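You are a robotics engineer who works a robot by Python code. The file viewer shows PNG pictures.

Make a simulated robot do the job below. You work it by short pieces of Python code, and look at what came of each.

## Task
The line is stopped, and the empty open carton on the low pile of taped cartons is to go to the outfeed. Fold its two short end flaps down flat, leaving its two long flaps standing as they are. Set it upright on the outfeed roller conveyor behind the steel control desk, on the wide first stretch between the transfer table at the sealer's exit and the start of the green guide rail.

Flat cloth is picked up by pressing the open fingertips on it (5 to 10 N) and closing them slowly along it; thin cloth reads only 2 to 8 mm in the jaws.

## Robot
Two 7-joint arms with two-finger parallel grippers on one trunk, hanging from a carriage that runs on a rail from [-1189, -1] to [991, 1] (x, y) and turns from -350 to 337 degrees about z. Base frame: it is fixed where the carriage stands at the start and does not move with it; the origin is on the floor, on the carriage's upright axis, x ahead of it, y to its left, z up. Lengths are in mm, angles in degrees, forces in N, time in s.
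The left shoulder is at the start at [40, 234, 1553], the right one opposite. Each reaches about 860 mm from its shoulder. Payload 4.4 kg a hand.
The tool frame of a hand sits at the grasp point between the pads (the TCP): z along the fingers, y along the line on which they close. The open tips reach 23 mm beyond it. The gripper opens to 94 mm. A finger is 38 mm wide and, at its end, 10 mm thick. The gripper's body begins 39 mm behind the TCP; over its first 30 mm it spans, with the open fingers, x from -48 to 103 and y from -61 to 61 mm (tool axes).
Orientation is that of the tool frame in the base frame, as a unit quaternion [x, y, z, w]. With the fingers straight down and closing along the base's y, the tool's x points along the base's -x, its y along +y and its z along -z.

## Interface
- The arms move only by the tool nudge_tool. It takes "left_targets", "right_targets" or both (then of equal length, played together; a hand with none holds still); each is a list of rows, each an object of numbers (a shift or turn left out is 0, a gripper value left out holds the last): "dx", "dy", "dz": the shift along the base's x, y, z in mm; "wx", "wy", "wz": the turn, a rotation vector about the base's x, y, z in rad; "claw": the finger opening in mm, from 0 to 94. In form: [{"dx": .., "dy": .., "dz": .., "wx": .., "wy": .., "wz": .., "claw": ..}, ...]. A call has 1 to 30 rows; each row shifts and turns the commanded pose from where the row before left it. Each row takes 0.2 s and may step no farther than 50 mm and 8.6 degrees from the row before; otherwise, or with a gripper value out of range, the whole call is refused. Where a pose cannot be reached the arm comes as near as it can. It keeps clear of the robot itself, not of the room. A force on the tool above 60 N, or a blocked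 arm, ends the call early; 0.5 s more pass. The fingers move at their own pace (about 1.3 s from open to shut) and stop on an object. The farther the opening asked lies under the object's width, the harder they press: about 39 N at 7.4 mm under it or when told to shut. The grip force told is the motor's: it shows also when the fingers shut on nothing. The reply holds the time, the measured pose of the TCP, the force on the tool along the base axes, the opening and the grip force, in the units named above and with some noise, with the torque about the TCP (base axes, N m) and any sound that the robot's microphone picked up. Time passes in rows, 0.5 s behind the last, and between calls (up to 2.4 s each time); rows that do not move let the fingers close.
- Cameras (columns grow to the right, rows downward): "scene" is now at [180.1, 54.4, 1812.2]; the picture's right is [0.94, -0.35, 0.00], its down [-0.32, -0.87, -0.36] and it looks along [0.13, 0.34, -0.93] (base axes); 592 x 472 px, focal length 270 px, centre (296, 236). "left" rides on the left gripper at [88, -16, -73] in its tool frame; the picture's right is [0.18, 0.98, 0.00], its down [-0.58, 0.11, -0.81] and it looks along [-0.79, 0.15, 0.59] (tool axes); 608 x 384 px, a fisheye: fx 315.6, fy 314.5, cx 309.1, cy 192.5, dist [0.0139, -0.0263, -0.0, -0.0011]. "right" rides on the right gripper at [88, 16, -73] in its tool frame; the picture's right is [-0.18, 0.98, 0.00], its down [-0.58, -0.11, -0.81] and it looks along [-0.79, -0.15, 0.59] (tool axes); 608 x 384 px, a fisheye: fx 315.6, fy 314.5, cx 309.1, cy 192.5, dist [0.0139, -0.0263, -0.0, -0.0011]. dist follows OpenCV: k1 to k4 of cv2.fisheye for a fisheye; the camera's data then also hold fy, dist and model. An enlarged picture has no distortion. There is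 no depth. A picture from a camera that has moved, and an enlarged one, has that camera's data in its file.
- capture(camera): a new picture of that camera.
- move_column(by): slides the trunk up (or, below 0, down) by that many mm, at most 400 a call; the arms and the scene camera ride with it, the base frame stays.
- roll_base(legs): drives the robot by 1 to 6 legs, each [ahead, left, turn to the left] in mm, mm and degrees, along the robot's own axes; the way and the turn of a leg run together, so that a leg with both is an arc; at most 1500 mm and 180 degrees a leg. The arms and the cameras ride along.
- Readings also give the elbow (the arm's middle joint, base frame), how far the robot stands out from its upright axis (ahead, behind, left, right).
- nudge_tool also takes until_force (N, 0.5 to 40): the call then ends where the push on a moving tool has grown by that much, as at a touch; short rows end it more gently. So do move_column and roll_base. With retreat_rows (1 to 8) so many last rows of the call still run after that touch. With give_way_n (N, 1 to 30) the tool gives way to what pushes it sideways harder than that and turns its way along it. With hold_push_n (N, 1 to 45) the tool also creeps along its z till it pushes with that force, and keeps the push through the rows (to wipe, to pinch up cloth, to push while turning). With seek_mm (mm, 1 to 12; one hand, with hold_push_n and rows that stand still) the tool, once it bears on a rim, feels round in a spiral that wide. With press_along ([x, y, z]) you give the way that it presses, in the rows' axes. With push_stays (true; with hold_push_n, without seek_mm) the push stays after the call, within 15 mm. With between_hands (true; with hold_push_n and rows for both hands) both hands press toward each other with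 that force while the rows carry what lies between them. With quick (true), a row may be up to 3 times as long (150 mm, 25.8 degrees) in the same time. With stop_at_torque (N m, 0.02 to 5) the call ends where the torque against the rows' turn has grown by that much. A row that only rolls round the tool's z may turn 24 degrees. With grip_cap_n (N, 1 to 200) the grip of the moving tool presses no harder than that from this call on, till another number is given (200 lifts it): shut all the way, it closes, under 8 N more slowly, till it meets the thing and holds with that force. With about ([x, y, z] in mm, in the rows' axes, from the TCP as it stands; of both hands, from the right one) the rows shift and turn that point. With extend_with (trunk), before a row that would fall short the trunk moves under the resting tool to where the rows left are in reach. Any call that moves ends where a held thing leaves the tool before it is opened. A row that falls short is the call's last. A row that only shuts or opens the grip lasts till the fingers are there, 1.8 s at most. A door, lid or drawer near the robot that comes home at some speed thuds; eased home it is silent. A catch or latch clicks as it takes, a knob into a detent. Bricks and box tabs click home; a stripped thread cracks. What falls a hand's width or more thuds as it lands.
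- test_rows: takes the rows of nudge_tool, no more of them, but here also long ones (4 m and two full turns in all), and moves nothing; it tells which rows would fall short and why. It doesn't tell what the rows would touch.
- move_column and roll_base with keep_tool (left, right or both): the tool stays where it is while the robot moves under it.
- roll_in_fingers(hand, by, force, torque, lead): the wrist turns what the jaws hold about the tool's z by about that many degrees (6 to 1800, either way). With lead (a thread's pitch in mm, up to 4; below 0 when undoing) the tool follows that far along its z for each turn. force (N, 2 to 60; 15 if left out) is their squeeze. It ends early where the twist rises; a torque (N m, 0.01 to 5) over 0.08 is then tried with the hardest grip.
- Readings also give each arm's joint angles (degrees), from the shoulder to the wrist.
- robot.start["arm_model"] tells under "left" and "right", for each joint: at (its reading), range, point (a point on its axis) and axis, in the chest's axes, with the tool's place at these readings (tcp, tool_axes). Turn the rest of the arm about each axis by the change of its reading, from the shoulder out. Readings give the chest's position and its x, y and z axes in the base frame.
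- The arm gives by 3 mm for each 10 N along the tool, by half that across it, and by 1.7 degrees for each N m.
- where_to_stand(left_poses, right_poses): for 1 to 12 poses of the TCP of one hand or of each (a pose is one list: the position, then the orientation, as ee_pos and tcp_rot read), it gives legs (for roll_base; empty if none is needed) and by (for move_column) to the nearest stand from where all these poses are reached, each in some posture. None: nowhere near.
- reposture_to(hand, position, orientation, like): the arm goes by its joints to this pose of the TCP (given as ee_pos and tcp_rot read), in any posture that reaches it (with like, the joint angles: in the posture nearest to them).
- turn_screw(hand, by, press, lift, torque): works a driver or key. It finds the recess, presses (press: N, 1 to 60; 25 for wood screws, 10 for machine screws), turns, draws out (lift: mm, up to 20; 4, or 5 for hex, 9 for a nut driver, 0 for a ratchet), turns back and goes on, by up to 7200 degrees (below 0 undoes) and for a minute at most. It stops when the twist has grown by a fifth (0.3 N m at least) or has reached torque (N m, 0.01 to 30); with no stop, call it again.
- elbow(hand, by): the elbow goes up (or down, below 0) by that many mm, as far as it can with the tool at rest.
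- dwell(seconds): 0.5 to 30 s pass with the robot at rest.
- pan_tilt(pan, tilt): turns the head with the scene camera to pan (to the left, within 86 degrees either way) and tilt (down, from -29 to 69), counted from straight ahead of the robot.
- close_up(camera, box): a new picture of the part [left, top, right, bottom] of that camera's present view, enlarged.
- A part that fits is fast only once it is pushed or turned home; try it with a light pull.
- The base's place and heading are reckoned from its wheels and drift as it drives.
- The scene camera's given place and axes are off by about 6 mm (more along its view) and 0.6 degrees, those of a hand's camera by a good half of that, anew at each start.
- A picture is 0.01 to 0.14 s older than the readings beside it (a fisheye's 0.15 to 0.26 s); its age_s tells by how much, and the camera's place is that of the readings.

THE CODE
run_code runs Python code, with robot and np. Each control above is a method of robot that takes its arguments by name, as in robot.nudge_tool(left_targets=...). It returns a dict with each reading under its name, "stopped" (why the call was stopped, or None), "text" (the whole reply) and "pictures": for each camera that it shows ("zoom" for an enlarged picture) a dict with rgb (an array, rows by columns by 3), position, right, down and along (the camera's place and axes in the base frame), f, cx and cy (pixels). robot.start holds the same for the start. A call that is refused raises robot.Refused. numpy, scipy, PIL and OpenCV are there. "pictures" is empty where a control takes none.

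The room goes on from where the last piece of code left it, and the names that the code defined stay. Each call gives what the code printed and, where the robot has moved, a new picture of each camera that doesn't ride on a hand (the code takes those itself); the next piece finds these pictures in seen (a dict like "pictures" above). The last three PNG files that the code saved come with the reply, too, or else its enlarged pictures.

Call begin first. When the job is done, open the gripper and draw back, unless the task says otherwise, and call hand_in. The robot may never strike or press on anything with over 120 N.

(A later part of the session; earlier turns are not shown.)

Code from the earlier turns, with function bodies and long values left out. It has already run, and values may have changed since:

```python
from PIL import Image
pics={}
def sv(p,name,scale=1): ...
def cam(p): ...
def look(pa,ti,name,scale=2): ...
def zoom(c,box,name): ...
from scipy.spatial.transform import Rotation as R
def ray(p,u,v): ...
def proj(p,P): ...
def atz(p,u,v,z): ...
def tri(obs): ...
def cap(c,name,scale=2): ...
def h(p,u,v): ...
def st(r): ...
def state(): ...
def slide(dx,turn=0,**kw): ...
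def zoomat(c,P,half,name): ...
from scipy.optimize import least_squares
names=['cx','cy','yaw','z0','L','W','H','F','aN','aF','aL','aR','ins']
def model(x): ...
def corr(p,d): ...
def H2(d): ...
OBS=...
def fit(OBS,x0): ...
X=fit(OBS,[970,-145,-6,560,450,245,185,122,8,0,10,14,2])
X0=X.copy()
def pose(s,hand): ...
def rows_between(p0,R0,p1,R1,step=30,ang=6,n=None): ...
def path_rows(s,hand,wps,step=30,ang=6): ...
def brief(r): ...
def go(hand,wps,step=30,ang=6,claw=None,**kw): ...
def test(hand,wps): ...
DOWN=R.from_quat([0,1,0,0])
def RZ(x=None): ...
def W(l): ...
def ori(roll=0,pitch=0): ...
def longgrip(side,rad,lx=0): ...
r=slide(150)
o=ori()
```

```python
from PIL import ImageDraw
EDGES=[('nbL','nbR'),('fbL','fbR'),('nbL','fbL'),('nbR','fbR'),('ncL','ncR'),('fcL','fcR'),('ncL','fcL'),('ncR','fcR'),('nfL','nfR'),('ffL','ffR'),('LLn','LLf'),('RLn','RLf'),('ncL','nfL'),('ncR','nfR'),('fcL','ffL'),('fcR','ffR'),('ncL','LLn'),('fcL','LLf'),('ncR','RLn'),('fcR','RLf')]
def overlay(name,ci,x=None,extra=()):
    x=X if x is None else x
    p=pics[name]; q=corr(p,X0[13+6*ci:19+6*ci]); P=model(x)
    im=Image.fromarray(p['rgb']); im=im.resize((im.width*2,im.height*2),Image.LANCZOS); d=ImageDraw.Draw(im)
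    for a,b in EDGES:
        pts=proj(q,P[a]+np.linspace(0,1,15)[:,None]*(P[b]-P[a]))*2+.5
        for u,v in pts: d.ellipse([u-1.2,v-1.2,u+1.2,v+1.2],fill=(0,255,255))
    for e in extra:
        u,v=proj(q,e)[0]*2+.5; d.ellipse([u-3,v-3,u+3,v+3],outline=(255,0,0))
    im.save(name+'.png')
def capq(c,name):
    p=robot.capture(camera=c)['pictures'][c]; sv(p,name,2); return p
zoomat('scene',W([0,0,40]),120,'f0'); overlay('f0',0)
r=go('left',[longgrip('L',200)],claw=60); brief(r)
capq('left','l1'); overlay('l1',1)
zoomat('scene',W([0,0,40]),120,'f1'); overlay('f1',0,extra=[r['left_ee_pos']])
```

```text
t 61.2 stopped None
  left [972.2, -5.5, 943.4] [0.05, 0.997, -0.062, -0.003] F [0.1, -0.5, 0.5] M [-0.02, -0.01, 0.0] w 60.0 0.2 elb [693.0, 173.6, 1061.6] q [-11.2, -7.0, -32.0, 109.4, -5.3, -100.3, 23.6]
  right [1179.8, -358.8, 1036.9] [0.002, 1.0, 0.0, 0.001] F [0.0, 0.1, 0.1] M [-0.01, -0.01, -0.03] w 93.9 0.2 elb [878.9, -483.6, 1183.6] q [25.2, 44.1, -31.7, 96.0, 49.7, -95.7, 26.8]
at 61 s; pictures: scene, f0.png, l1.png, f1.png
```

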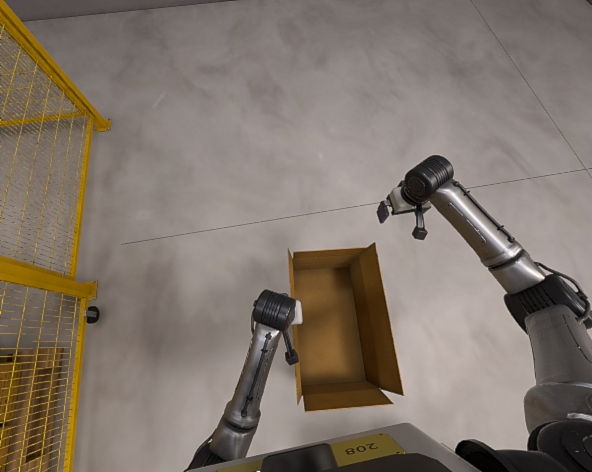

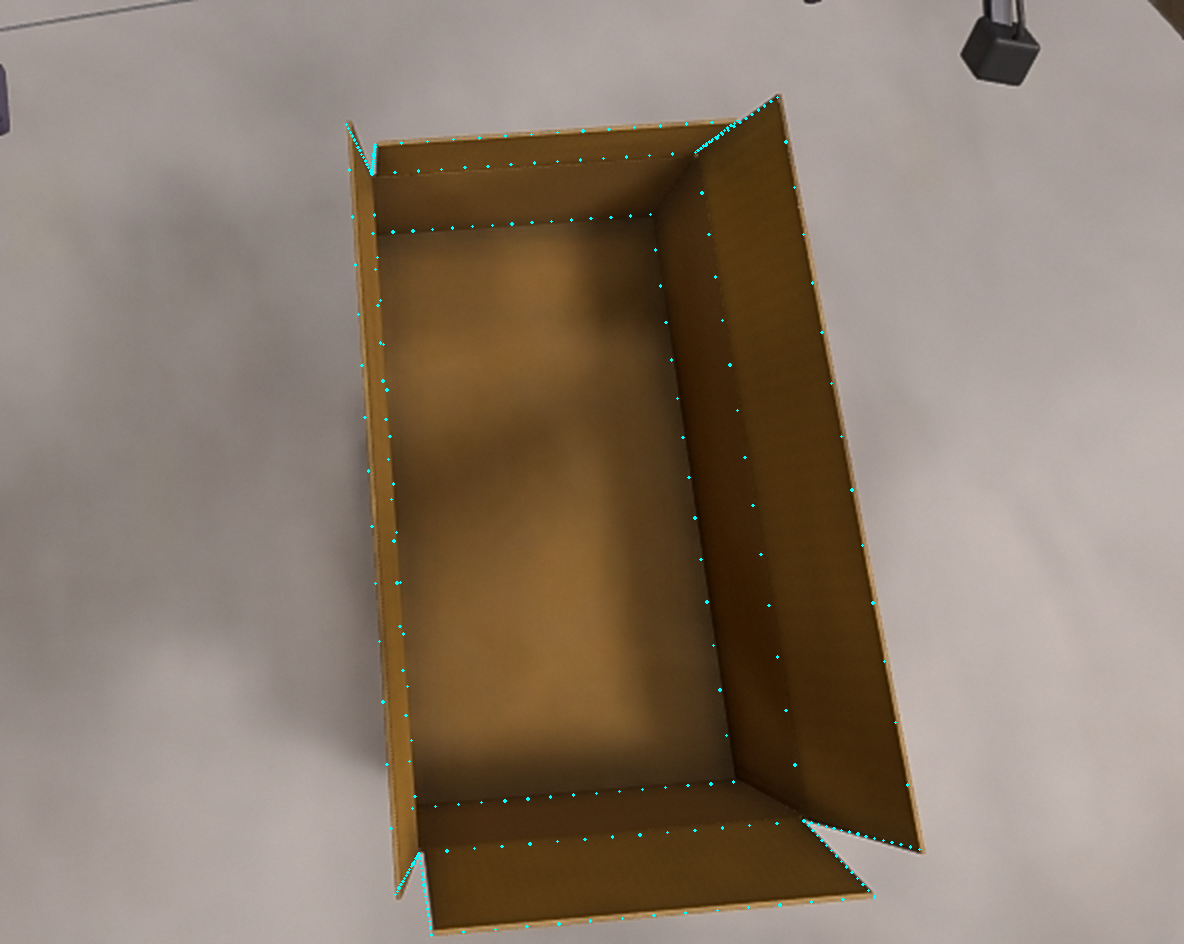

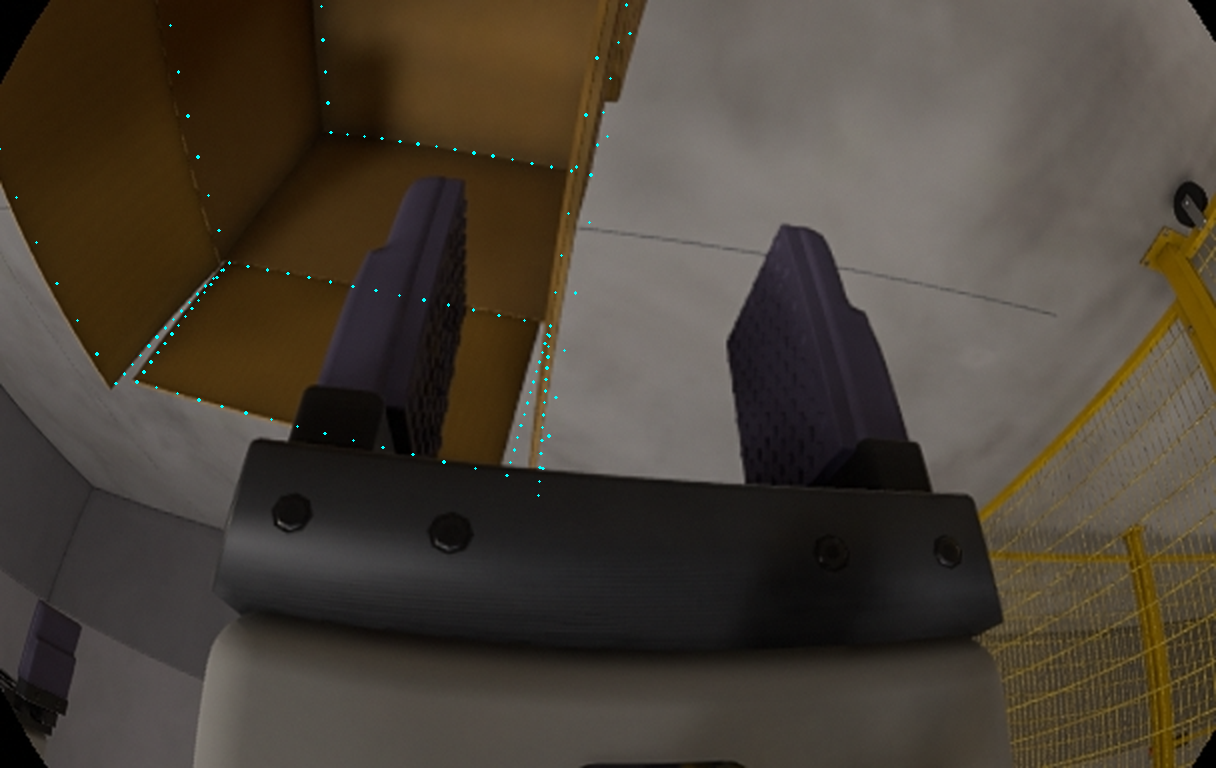

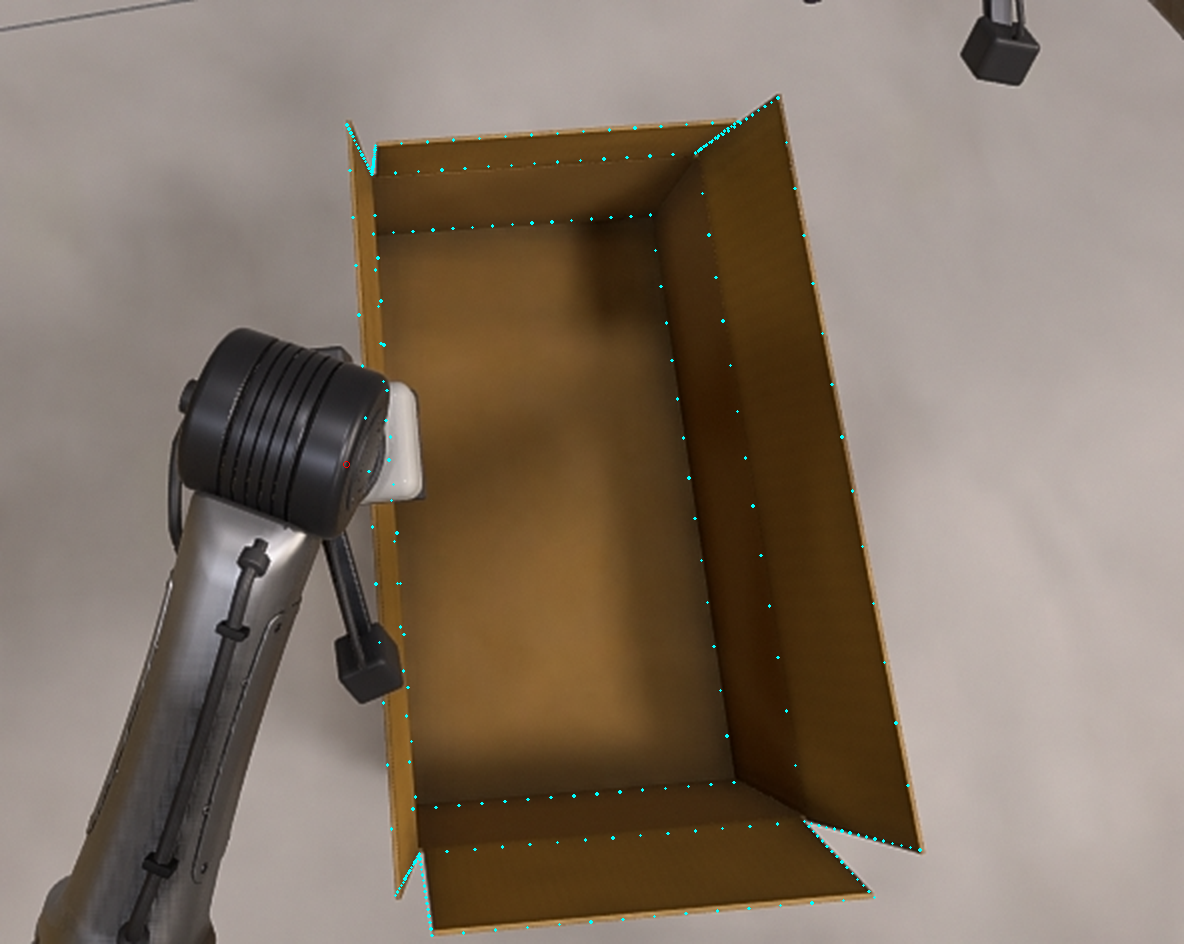

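```python
r=go('left',[longgrip('L',102)],step=15,until_force=3); brief(r)
capq('left','l2'); overlay('l2',1,extra=[r['left_ee_pos']])
```

```text
t 66.2 stopped None
  left [973.3, -20.9, 844.0] [0.051, 0.997, -0.064, -0.003] F [-0.1, -0.1, -0.3] M [0.0, 0.05, 0.03] w 60.0 0.1 elb [700.9, 168.4, 1060.8] q [-9.6, -7.3, -31.0, 90.2, -4.5, -82.6, 24.5]
  right [1179.6, -358.9, 1036.8] [0.002, 1.0, 0.0, 0.001] F [-0.7, 0.3, 1.0] M [-0.01, -0.02, -0.01] w 93.9 0.1 elb [877.0, -482.0, 1184.8] q [25.2, 44.1, -31.7, 96.0, 49.7, -95.6, 26.8]
at 66 s; pictures: scene, l2.png
```

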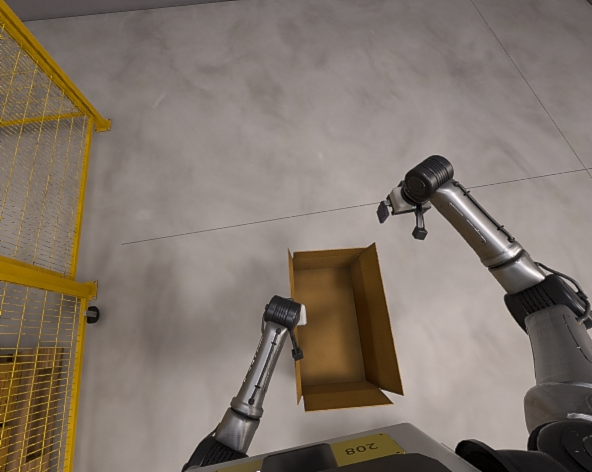

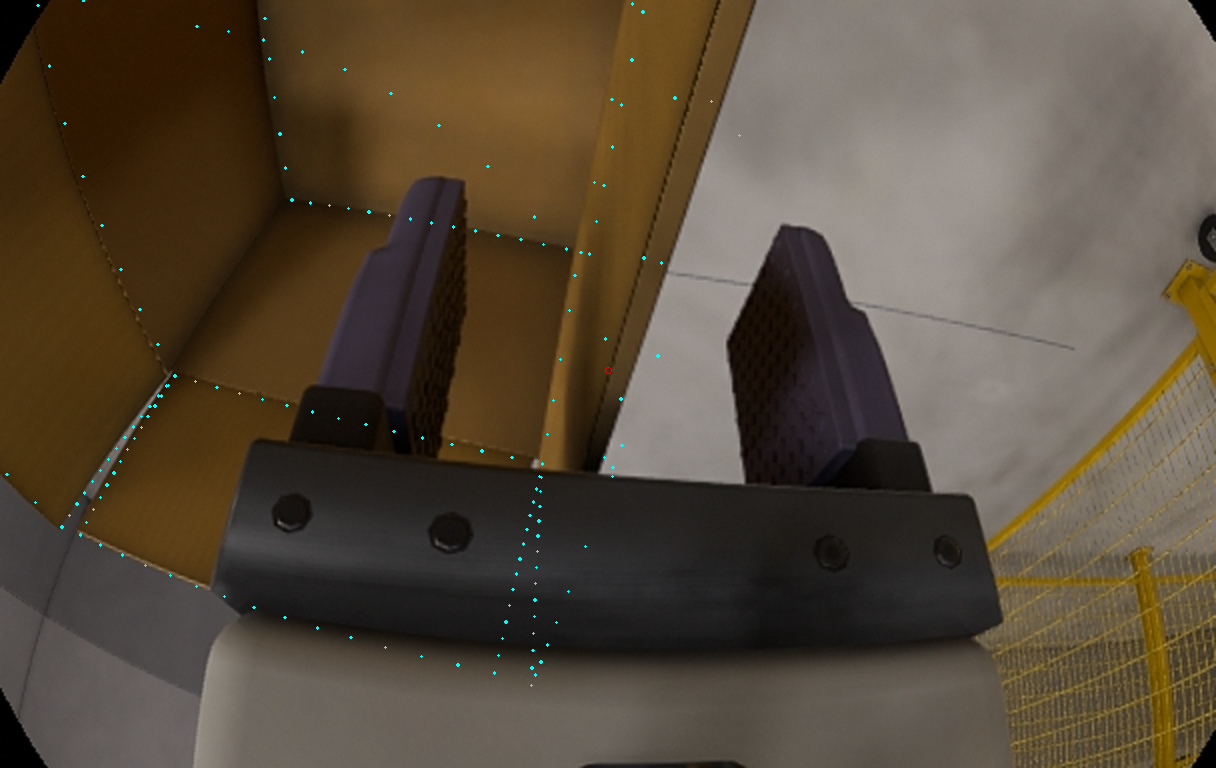

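```python
r=robot.nudge_tool(left_targets=[{'dy':-3.5,'dx':-0.4,'claw':20},{},{},{}]); brief(r)
capq('left','l3')
```

```text
t 67.1 stopped None
  left [972.3, -24.1, 843.7] [0.051, 0.996, -0.068, -0.004] F [-0.4, 0.4, -0.8] M [-0.01, 0.04, -0.03] w 20.0 0.1 elb [700.1, 167.9, 1060.2] q [-9.7, -7.5, -31.0, 90.0, -4.3, -82.4, 24.4]
  right [1179.7, -358.9, 1036.9] [0.002, 1.0, 0.0, 0.001] F [-0.4, 0.0, 0.2] M [-0.04, 0.0, 0.01] w 93.9 0.0 elb [877.0, -482.0, 1184.8] q [25.2, 44.1, -31.7, 96.0, 49.7, -95.6, 26.8]
  left_mean force [0.23, -0.06, 0.33]
  right_mean force [-0.34, -0.08, -0.33]
at 67 s; pictures: scene, l3.png
```

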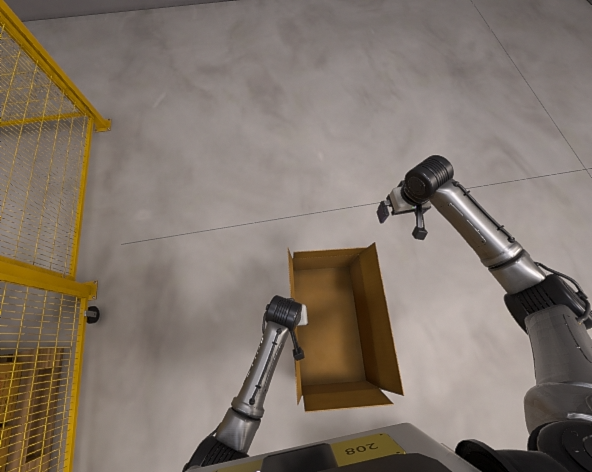

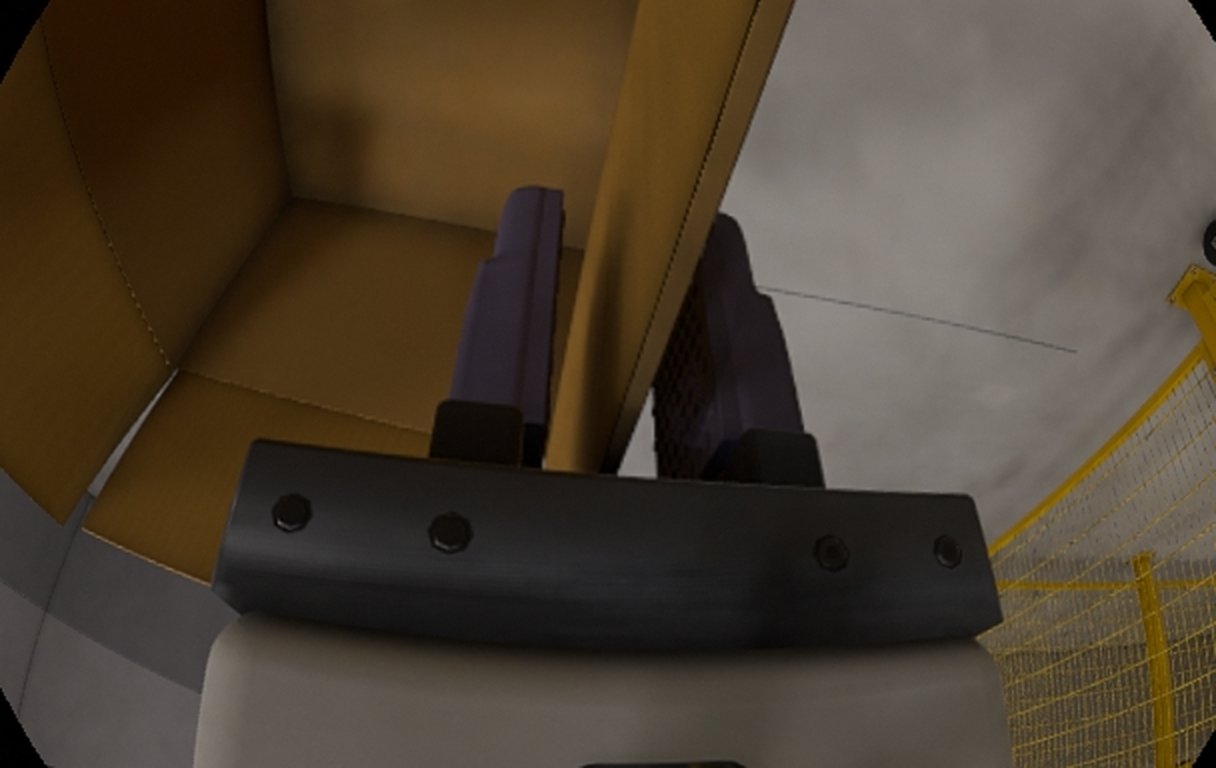

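```python
r=robot.nudge_tool(left_targets=[{'claw':8},{},{'claw':0},{},{},{},{}],grip_cap_n=30); brief(r)
capq('left','l4')
o=ori()
r=go('right',[(W([0,-60,260]),o),(W([-200,-20,230]),o)],claw=0); brief(r)
capq('right','r2'); overlay('r2',2)
zoomat('scene',W([0,0,40]),125,'f2'); overlay('f2',0)
```

```text
t 69.7 stopped None
  left [971.9, -23.1, 844.0] [0.051, 0.996, -0.067, -0.004] F [-0.4, 0.5, 0.1] M [0.01, -0.01, 0.01] w 2.6 39.0 elb [700.3, 170.9, 1058.6] q [-9.7, -7.5, -31.0, 90.0, -4.3, -82.3, 24.4]
  right [1179.6, -358.8, 1036.9] [0.002, 1.0, 0.0, 0.001] F [0.0, 1.1, -0.3] M [0.01, 0.01, 0.01] w 93.9 0.0 elb [877.0, -482.0, 1184.8] q [25.2, 44.1, -31.7, 96.0, 49.7, -95.6, 26.8]
  left_mean force [-0.05, 0.17, 0.03]
  right_mean force [0.04, -0.08, -0.02]
t 74.7 stopped None
  left [972.0, -23.3, 844.1] [0.051, 0.997, -0.066, -0.005] F [-0.1, -0.6, -0.4] M [0.04, -0.01, 0.03] w 2.6 39.0 elb [701.2, 168.4, 1060.2] q [-9.6, -7.5, -31.1, 90.0, -4.5, -82.5, 24.5]
  right [759.5, -152.8, 973.9] [0.05, 0.999, 0.0, 0.0] F [0.6, 0.1, 0.2] M [0.01, 0.0, -0.04] w 0.0 30.1 elb [625.8, -452.0, 1141.5] q [-23.8, 39.6, -58.6, 139.5, -2.3, -94.5, 71.7]
at 75 s; pictures: scene, l4.png, r2.png, f2.png
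```

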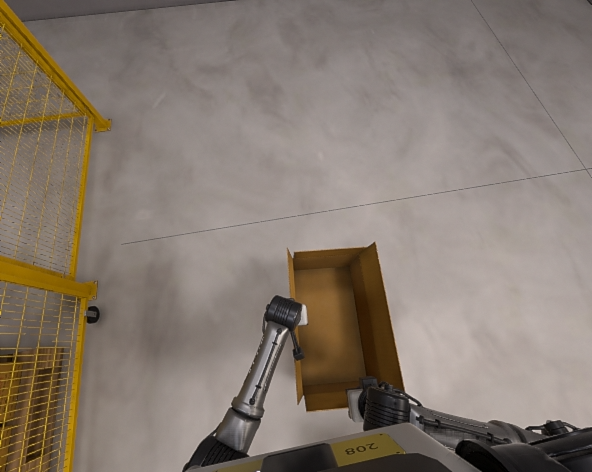

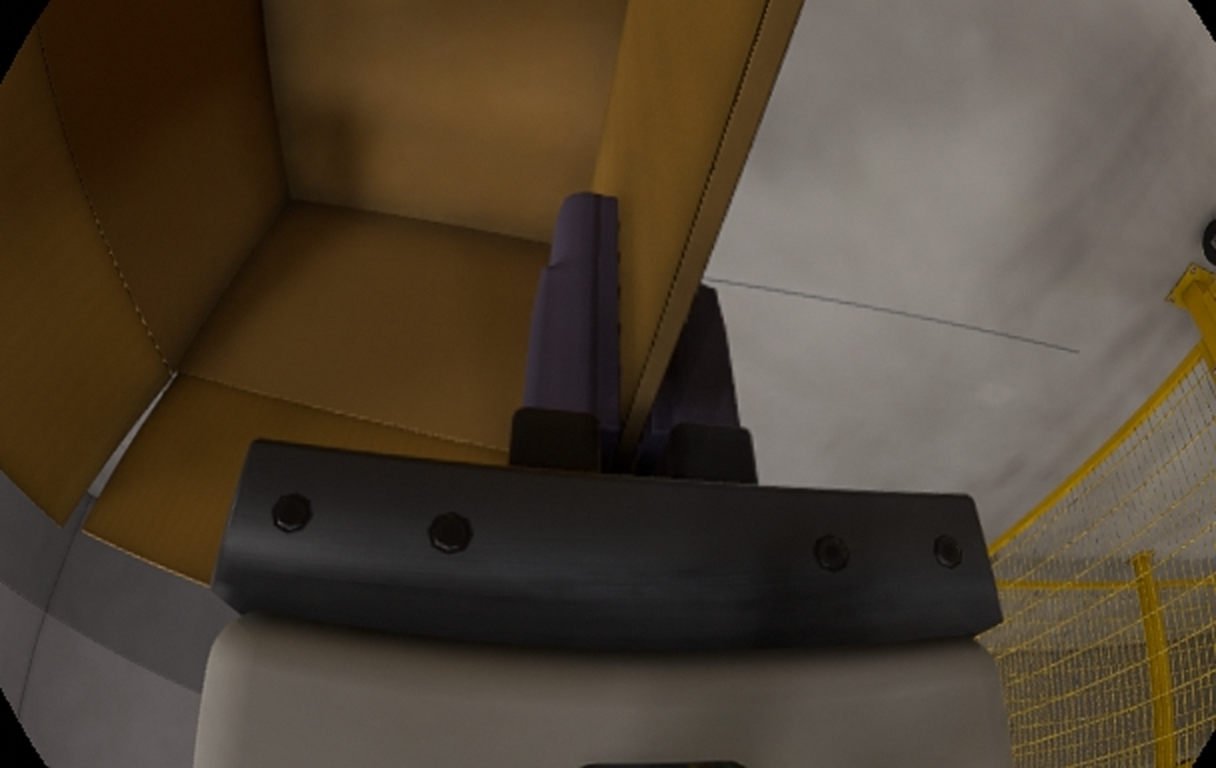

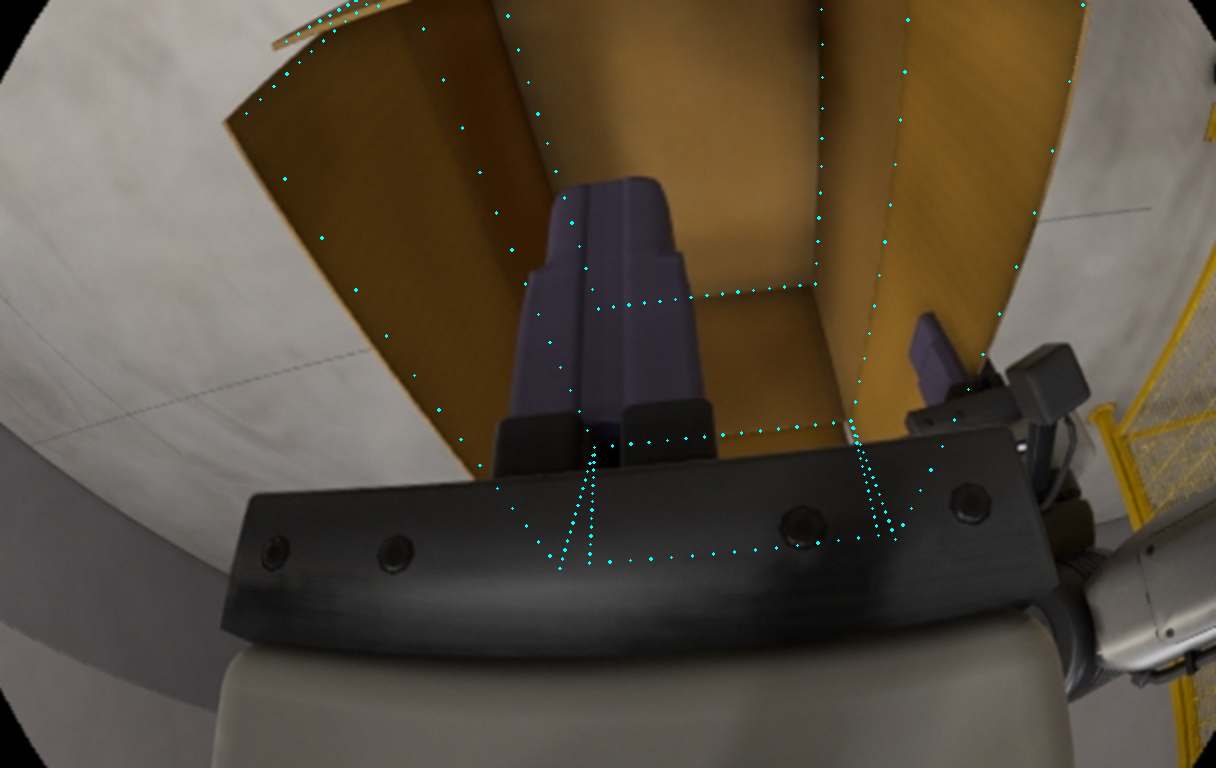

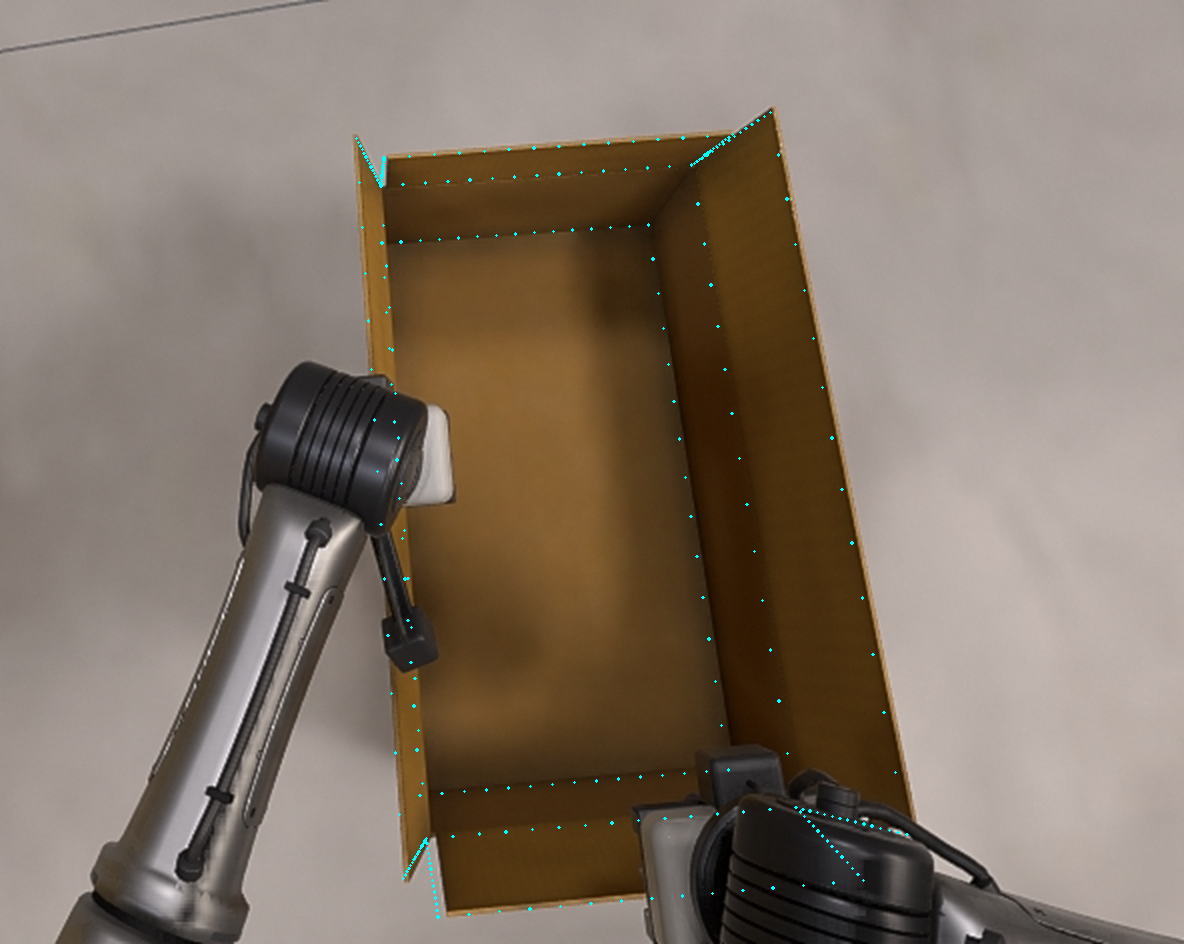

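```python
X[2]=-6.5; X[1]-=2
def foldpt(end,phi,rho,ly=-5):
    s=1 if end=='n' else -1; f=np.radians(phi)
    dx=rho*np.sin(f)+(-19 if phi<=90 else 19); dz=rho*np.cos(f)+23
    return W([s*(-X[4]/2+dx),ly,dz])
o=ori()
r=go('right',[(W([-285,-10,215]),o)]); brief(r)
r=go('right',[(W([-285,-5,113]),o)],step=15,until_force=4); brief(r)
capq('right','r3')
r=go('right',[(foldpt('n',ph,rh),o) for ph,rh in [(-10,91),(0,91),(10,92),(20,93),(30,95)]],step=10,until_force=8); brief(r)
s=robot.dwell(seconds=1); print(s['left_mean force'],s['right_mean force'])
capq('right','r4')
if not r['stopped']:
    r=go('right',[(foldpt('n',ph,rh),o) for ph,rh in [(40,97),(50,99),(60,102)]],step=10,until_force=8); brief(r)
    s=robot.dwell(seconds=1); print(s['left_mean force'],s['right_mean force'])
    capq('right','r5')
```

```text
t 76.3 stopped None
  left [972.0, -23.3, 844.2] [0.051, 0.997, -0.065, -0.005] F [0.4, 1.7, 0.3] M [0.08, -0.05, 0.04] w 2.6 39.0 elb [701.9, 167.3, 1060.7] q [-9.6, -7.6, -31.1, 89.7, -4.5, -82.3, 24.5]
  right [674.7, -133.3, 960.7] [0.059, 0.998, -0.001, -0.001] F [0.2, 0.0, -0.5] M [0.03, 0.02, -0.03] w 0.0 30.1 elb [575.1, -441.8, 1161.6] q [-32.6, 38.2, -66.5, 134.9, -16.7, -88.8, 77.9]
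t 81.2 stopped None
  left [972.0, -23.3, 844.1] [0.051, 0.997, -0.065, -0.005] F [0.6, 0.2, 0.0] M [0.07, 0.04, 0.01] w 2.6 39.0 elb [703.1, 168.1, 1057.4] q [-9.6, -7.6, -31.1, 90.0, -4.5, -82.5, 24.5]
  right [673.0, -128.7, 854.8] [0.059, 0.998, -0.001, -0.002] F [0.2, 0.6, -0.2] M [-0.02, -0.01, 0.03] w 0.0 30.0 elb [588.8, -420.5, 1136.6] q [-28.8, 34.2, -65.1, 115.4, -13.8, -74.1, 79.5]
t 85.9 stopped None
  left [972.1, -23.4, 844.1] [0.051, 0.997, -0.066, -0.005] F [-0.3, -0.1, 0.2] M [0.03, 0.03, 0.0] w 2.6 39.2 elb [703.1, 168.1, 1057.4] q [-9.6, -7.5, -31.1, 89.9, -4.5, -82.4, 24.5]
  right [768.3, -136.8, 848.7] [0.055, 0.998, 0.003, 0.002] F [0.1, 0.7, 0.1] M [0.0, 0.04, 0.01] w 0.0 30.0 elb [640.5, -422.4, 1114.6] q [-19.3, 34.0, -60.5, 115.1, -1.8, -76.3, 72.4]
[0.55, 0.2, 0.06] [-0.17, 0.38, 0.04]
t 89.9 stopped None
  left [972.0, -23.4, 844.1] [0.051, 0.997, -0.066, -0.005] F [-0.3, 0.1, 0.5] M [-0.01, -0.04, 0.0] w 2.6 39.1 elb [703.1, 168.1, 1057.4] q [-9.6, -7.5, -31.1, 89.9, -4.5, -82.4, 24.5]
  right [807.4, -144.9, 817.8] [0.055, 0.998, -0.002, 0.001] F [0.0, 0.2, -0.4] M [-0.01, -0.01, 0.02] w 0.0 30.1 elb [666.6, -414.6, 1105.4] q [-14.8, 32.3, -58.5, 108.0, 2.9, -73.1, 69.0]
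[0.21, 0.37, 0.04] [-0.1, -0.21, 0.05]
at 91 s; pictures: scene, r3.png, r4.png, r5.png
```

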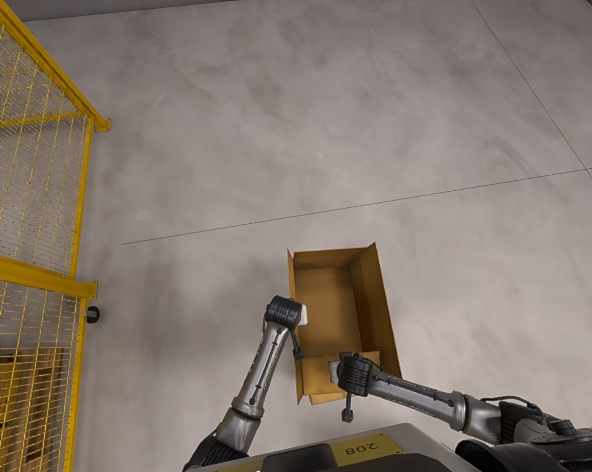

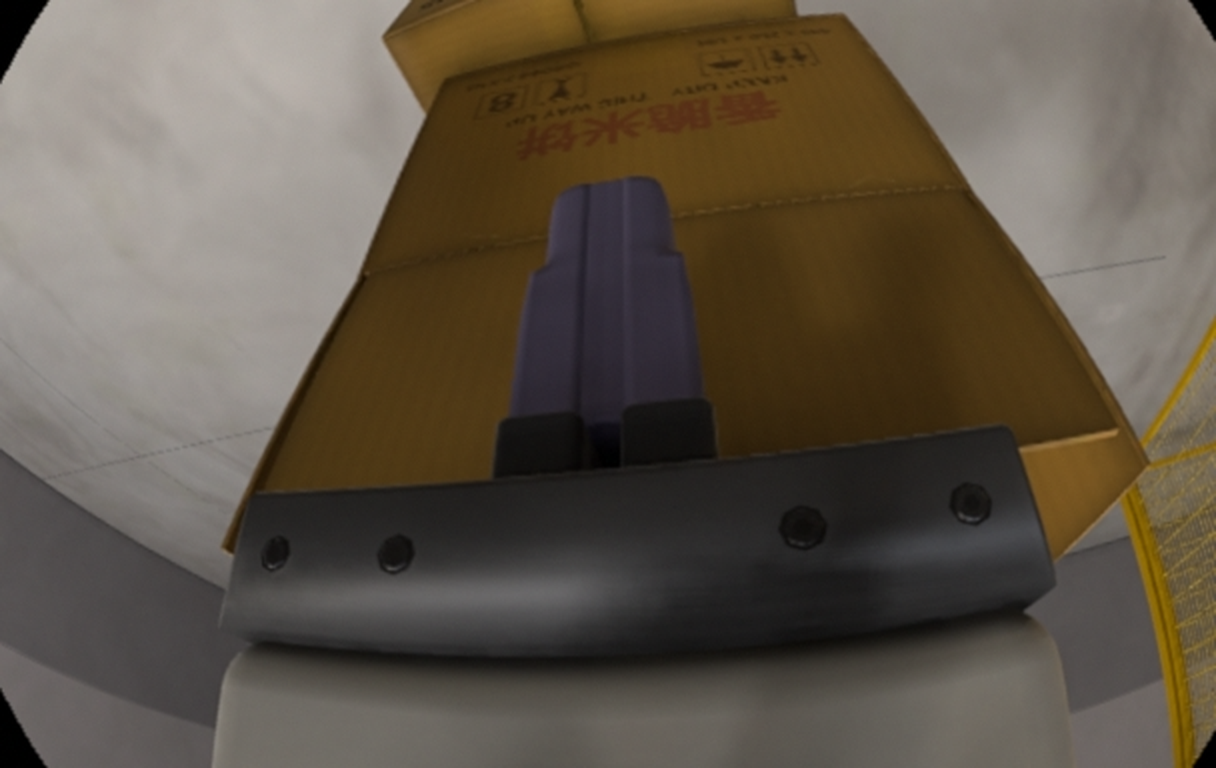

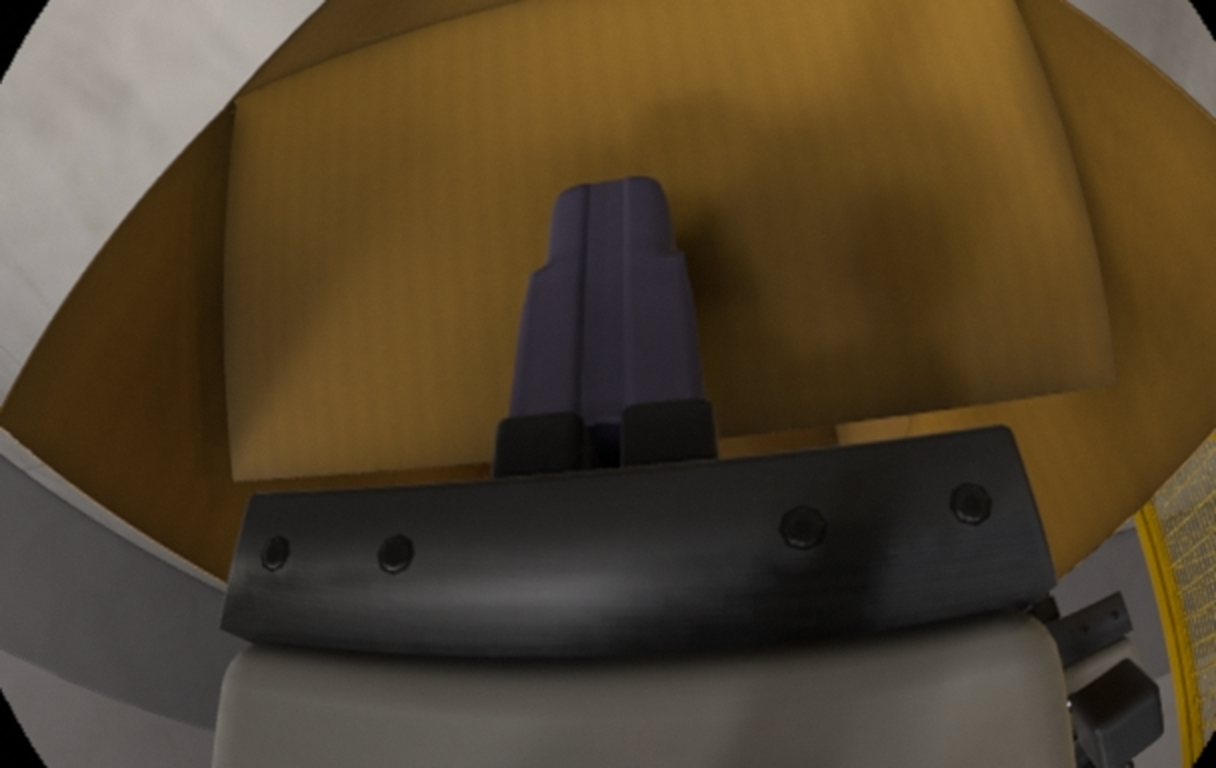

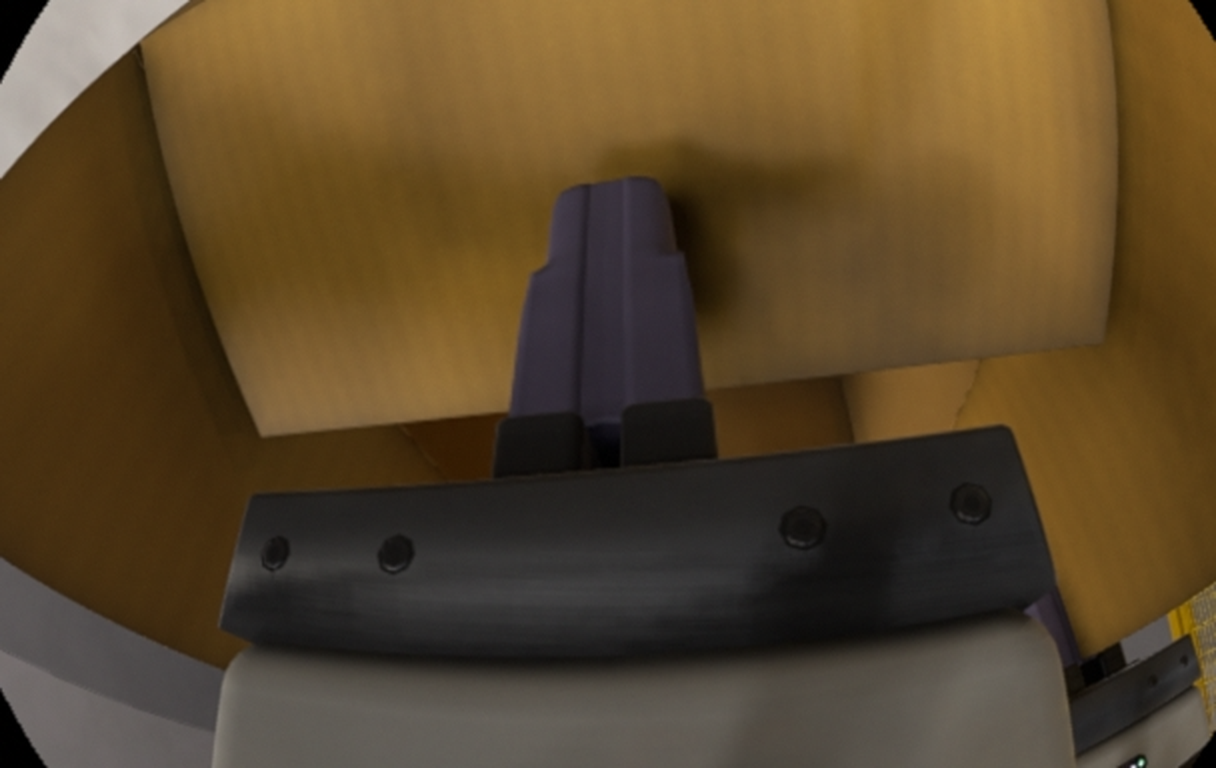

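```python
r=go('right',[(foldpt('n',ph,rh),o) for ph,rh in [(70,104),(80,106),(90,108)]],step=10,until_force=6); brief(r)
s=robot.dwell(seconds=1.5); print(s['left_mean force'],s['right_mean force'])
capq('right','r6'); zoomat('scene',W([0,0,40]),125,'f3')
r=go('right',[(W([-160,-5,100]),o),(W([-285,-5,113]),o)],step=15); brief(r)
robot.dwell(seconds=2)
capq('right','r7')
```

```text
t 94.5 stopped stopped in row 6 (right hand): the force on the tool changed by as much as was asked; the commanded pose now lies on the row's line, as far along as the tool got
  left [973.5, -22.8, 843.7] [0.054, 0.996, -0.065, -0.005] F [-0.6, 0.5, 0.1] M [0.04, -0.13, -0.07] w 2.5 39.1 elb [700.7, 168.4, 1059.5] q [-9.5, -7.6, -31.2, 89.7, -4.7, -82.5, 24.5]
  right [827.0, -146.7, 772.5] [0.059, 0.998, 0.003, 0.0] F [-0.7, -0.2, 0.2] M [0.03, -0.01, 0.02] w 0.0 29.3 elb [680.8, -395.7, 1096.0] q [-11.4, 29.4, -58.7, 97.3, 5.2, -66.1, 67.4]
  heard thud
  stopped in row 6 (right hand) the force on the tool changed by as much as was asked; the commanded pose now lies on the row's line, as far along as the tool got
[-0.01, 1.23, 1.3] [-0.17, 0.08, 2.43]
t 100.1 stopped None
  left [973.3, -22.6, 843.7] [0.053, 0.997, -0.064, -0.005] F [0.9, 0.7, -0.4] M [0.03, 0.0, 0.03] w 2.5 38.7 elb [700.7, 168.4, 1059.5] q [-9.5, -7.6, -31.2, 89.7, -4.8, -82.6, 24.6]
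  right [673.4, -127.6, 855.5] [0.057, 0.998, -0.001, 0.001] F [0.6, 0.1, -0.1] M [0.0, 0.0, -0.01] w 0.0 30.1 elb [594.1, -418.5, 1133.9] q [-28.9, 34.0, -65.1, 115.3, -14.0, -74.3, 79.3]
at 102 s; pictures: scene, r6.png, f3.png, r7.png
```

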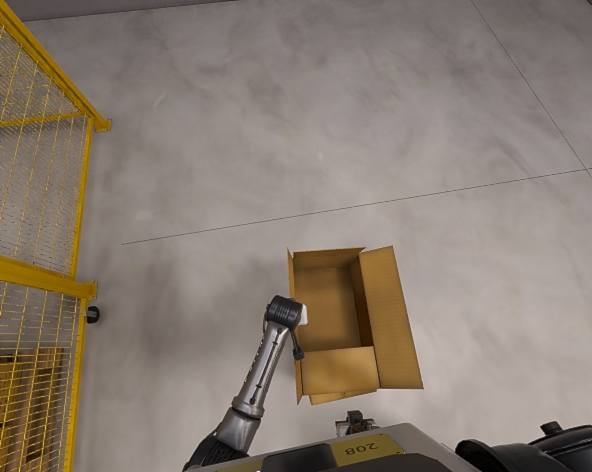

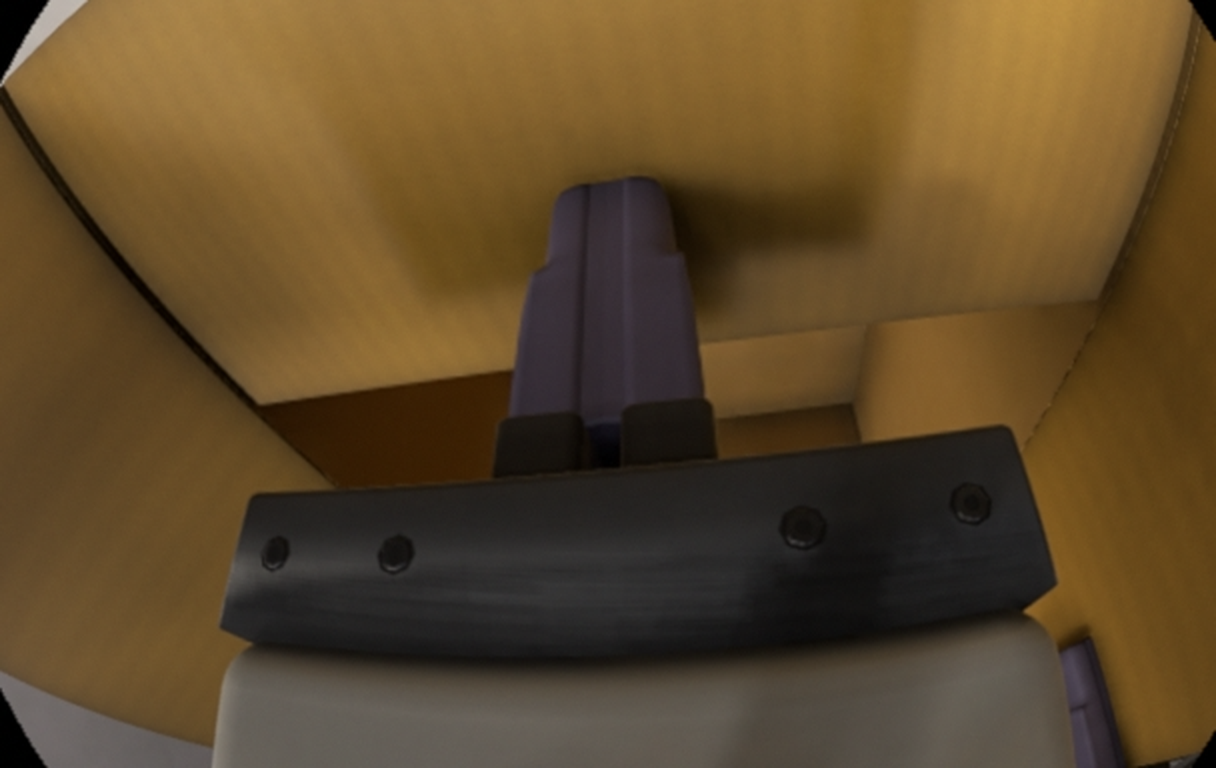

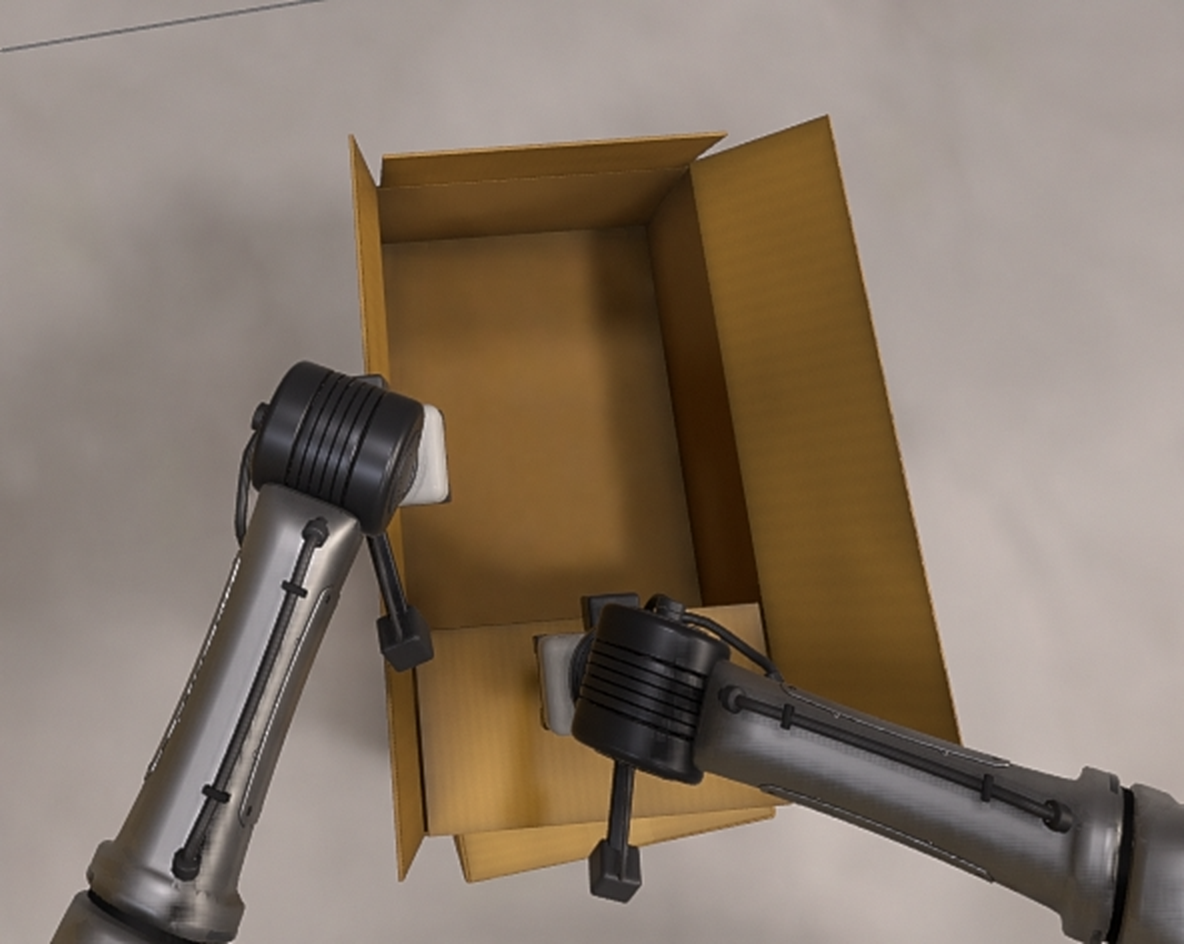

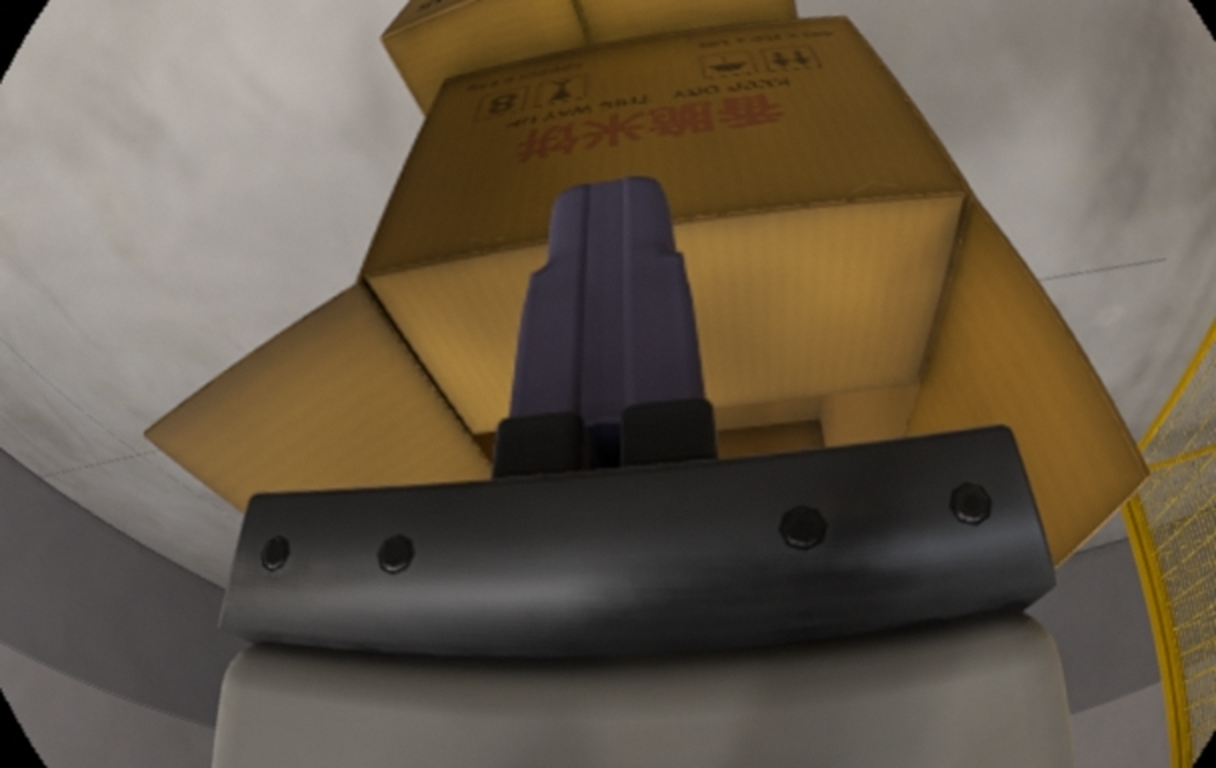

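```python
zoomat('scene',W([0,-20,40]),130,'f4')
zoomat('scene',W([-160,0,0]),62,'f5')
r=robot.close_up(camera='right',box=[130,80,330,240]); sv(r['pictures']['zoom'],'r7z',2)
```

```text
at 102 s; pictures: f4.png, f5.png, r7z.png
```

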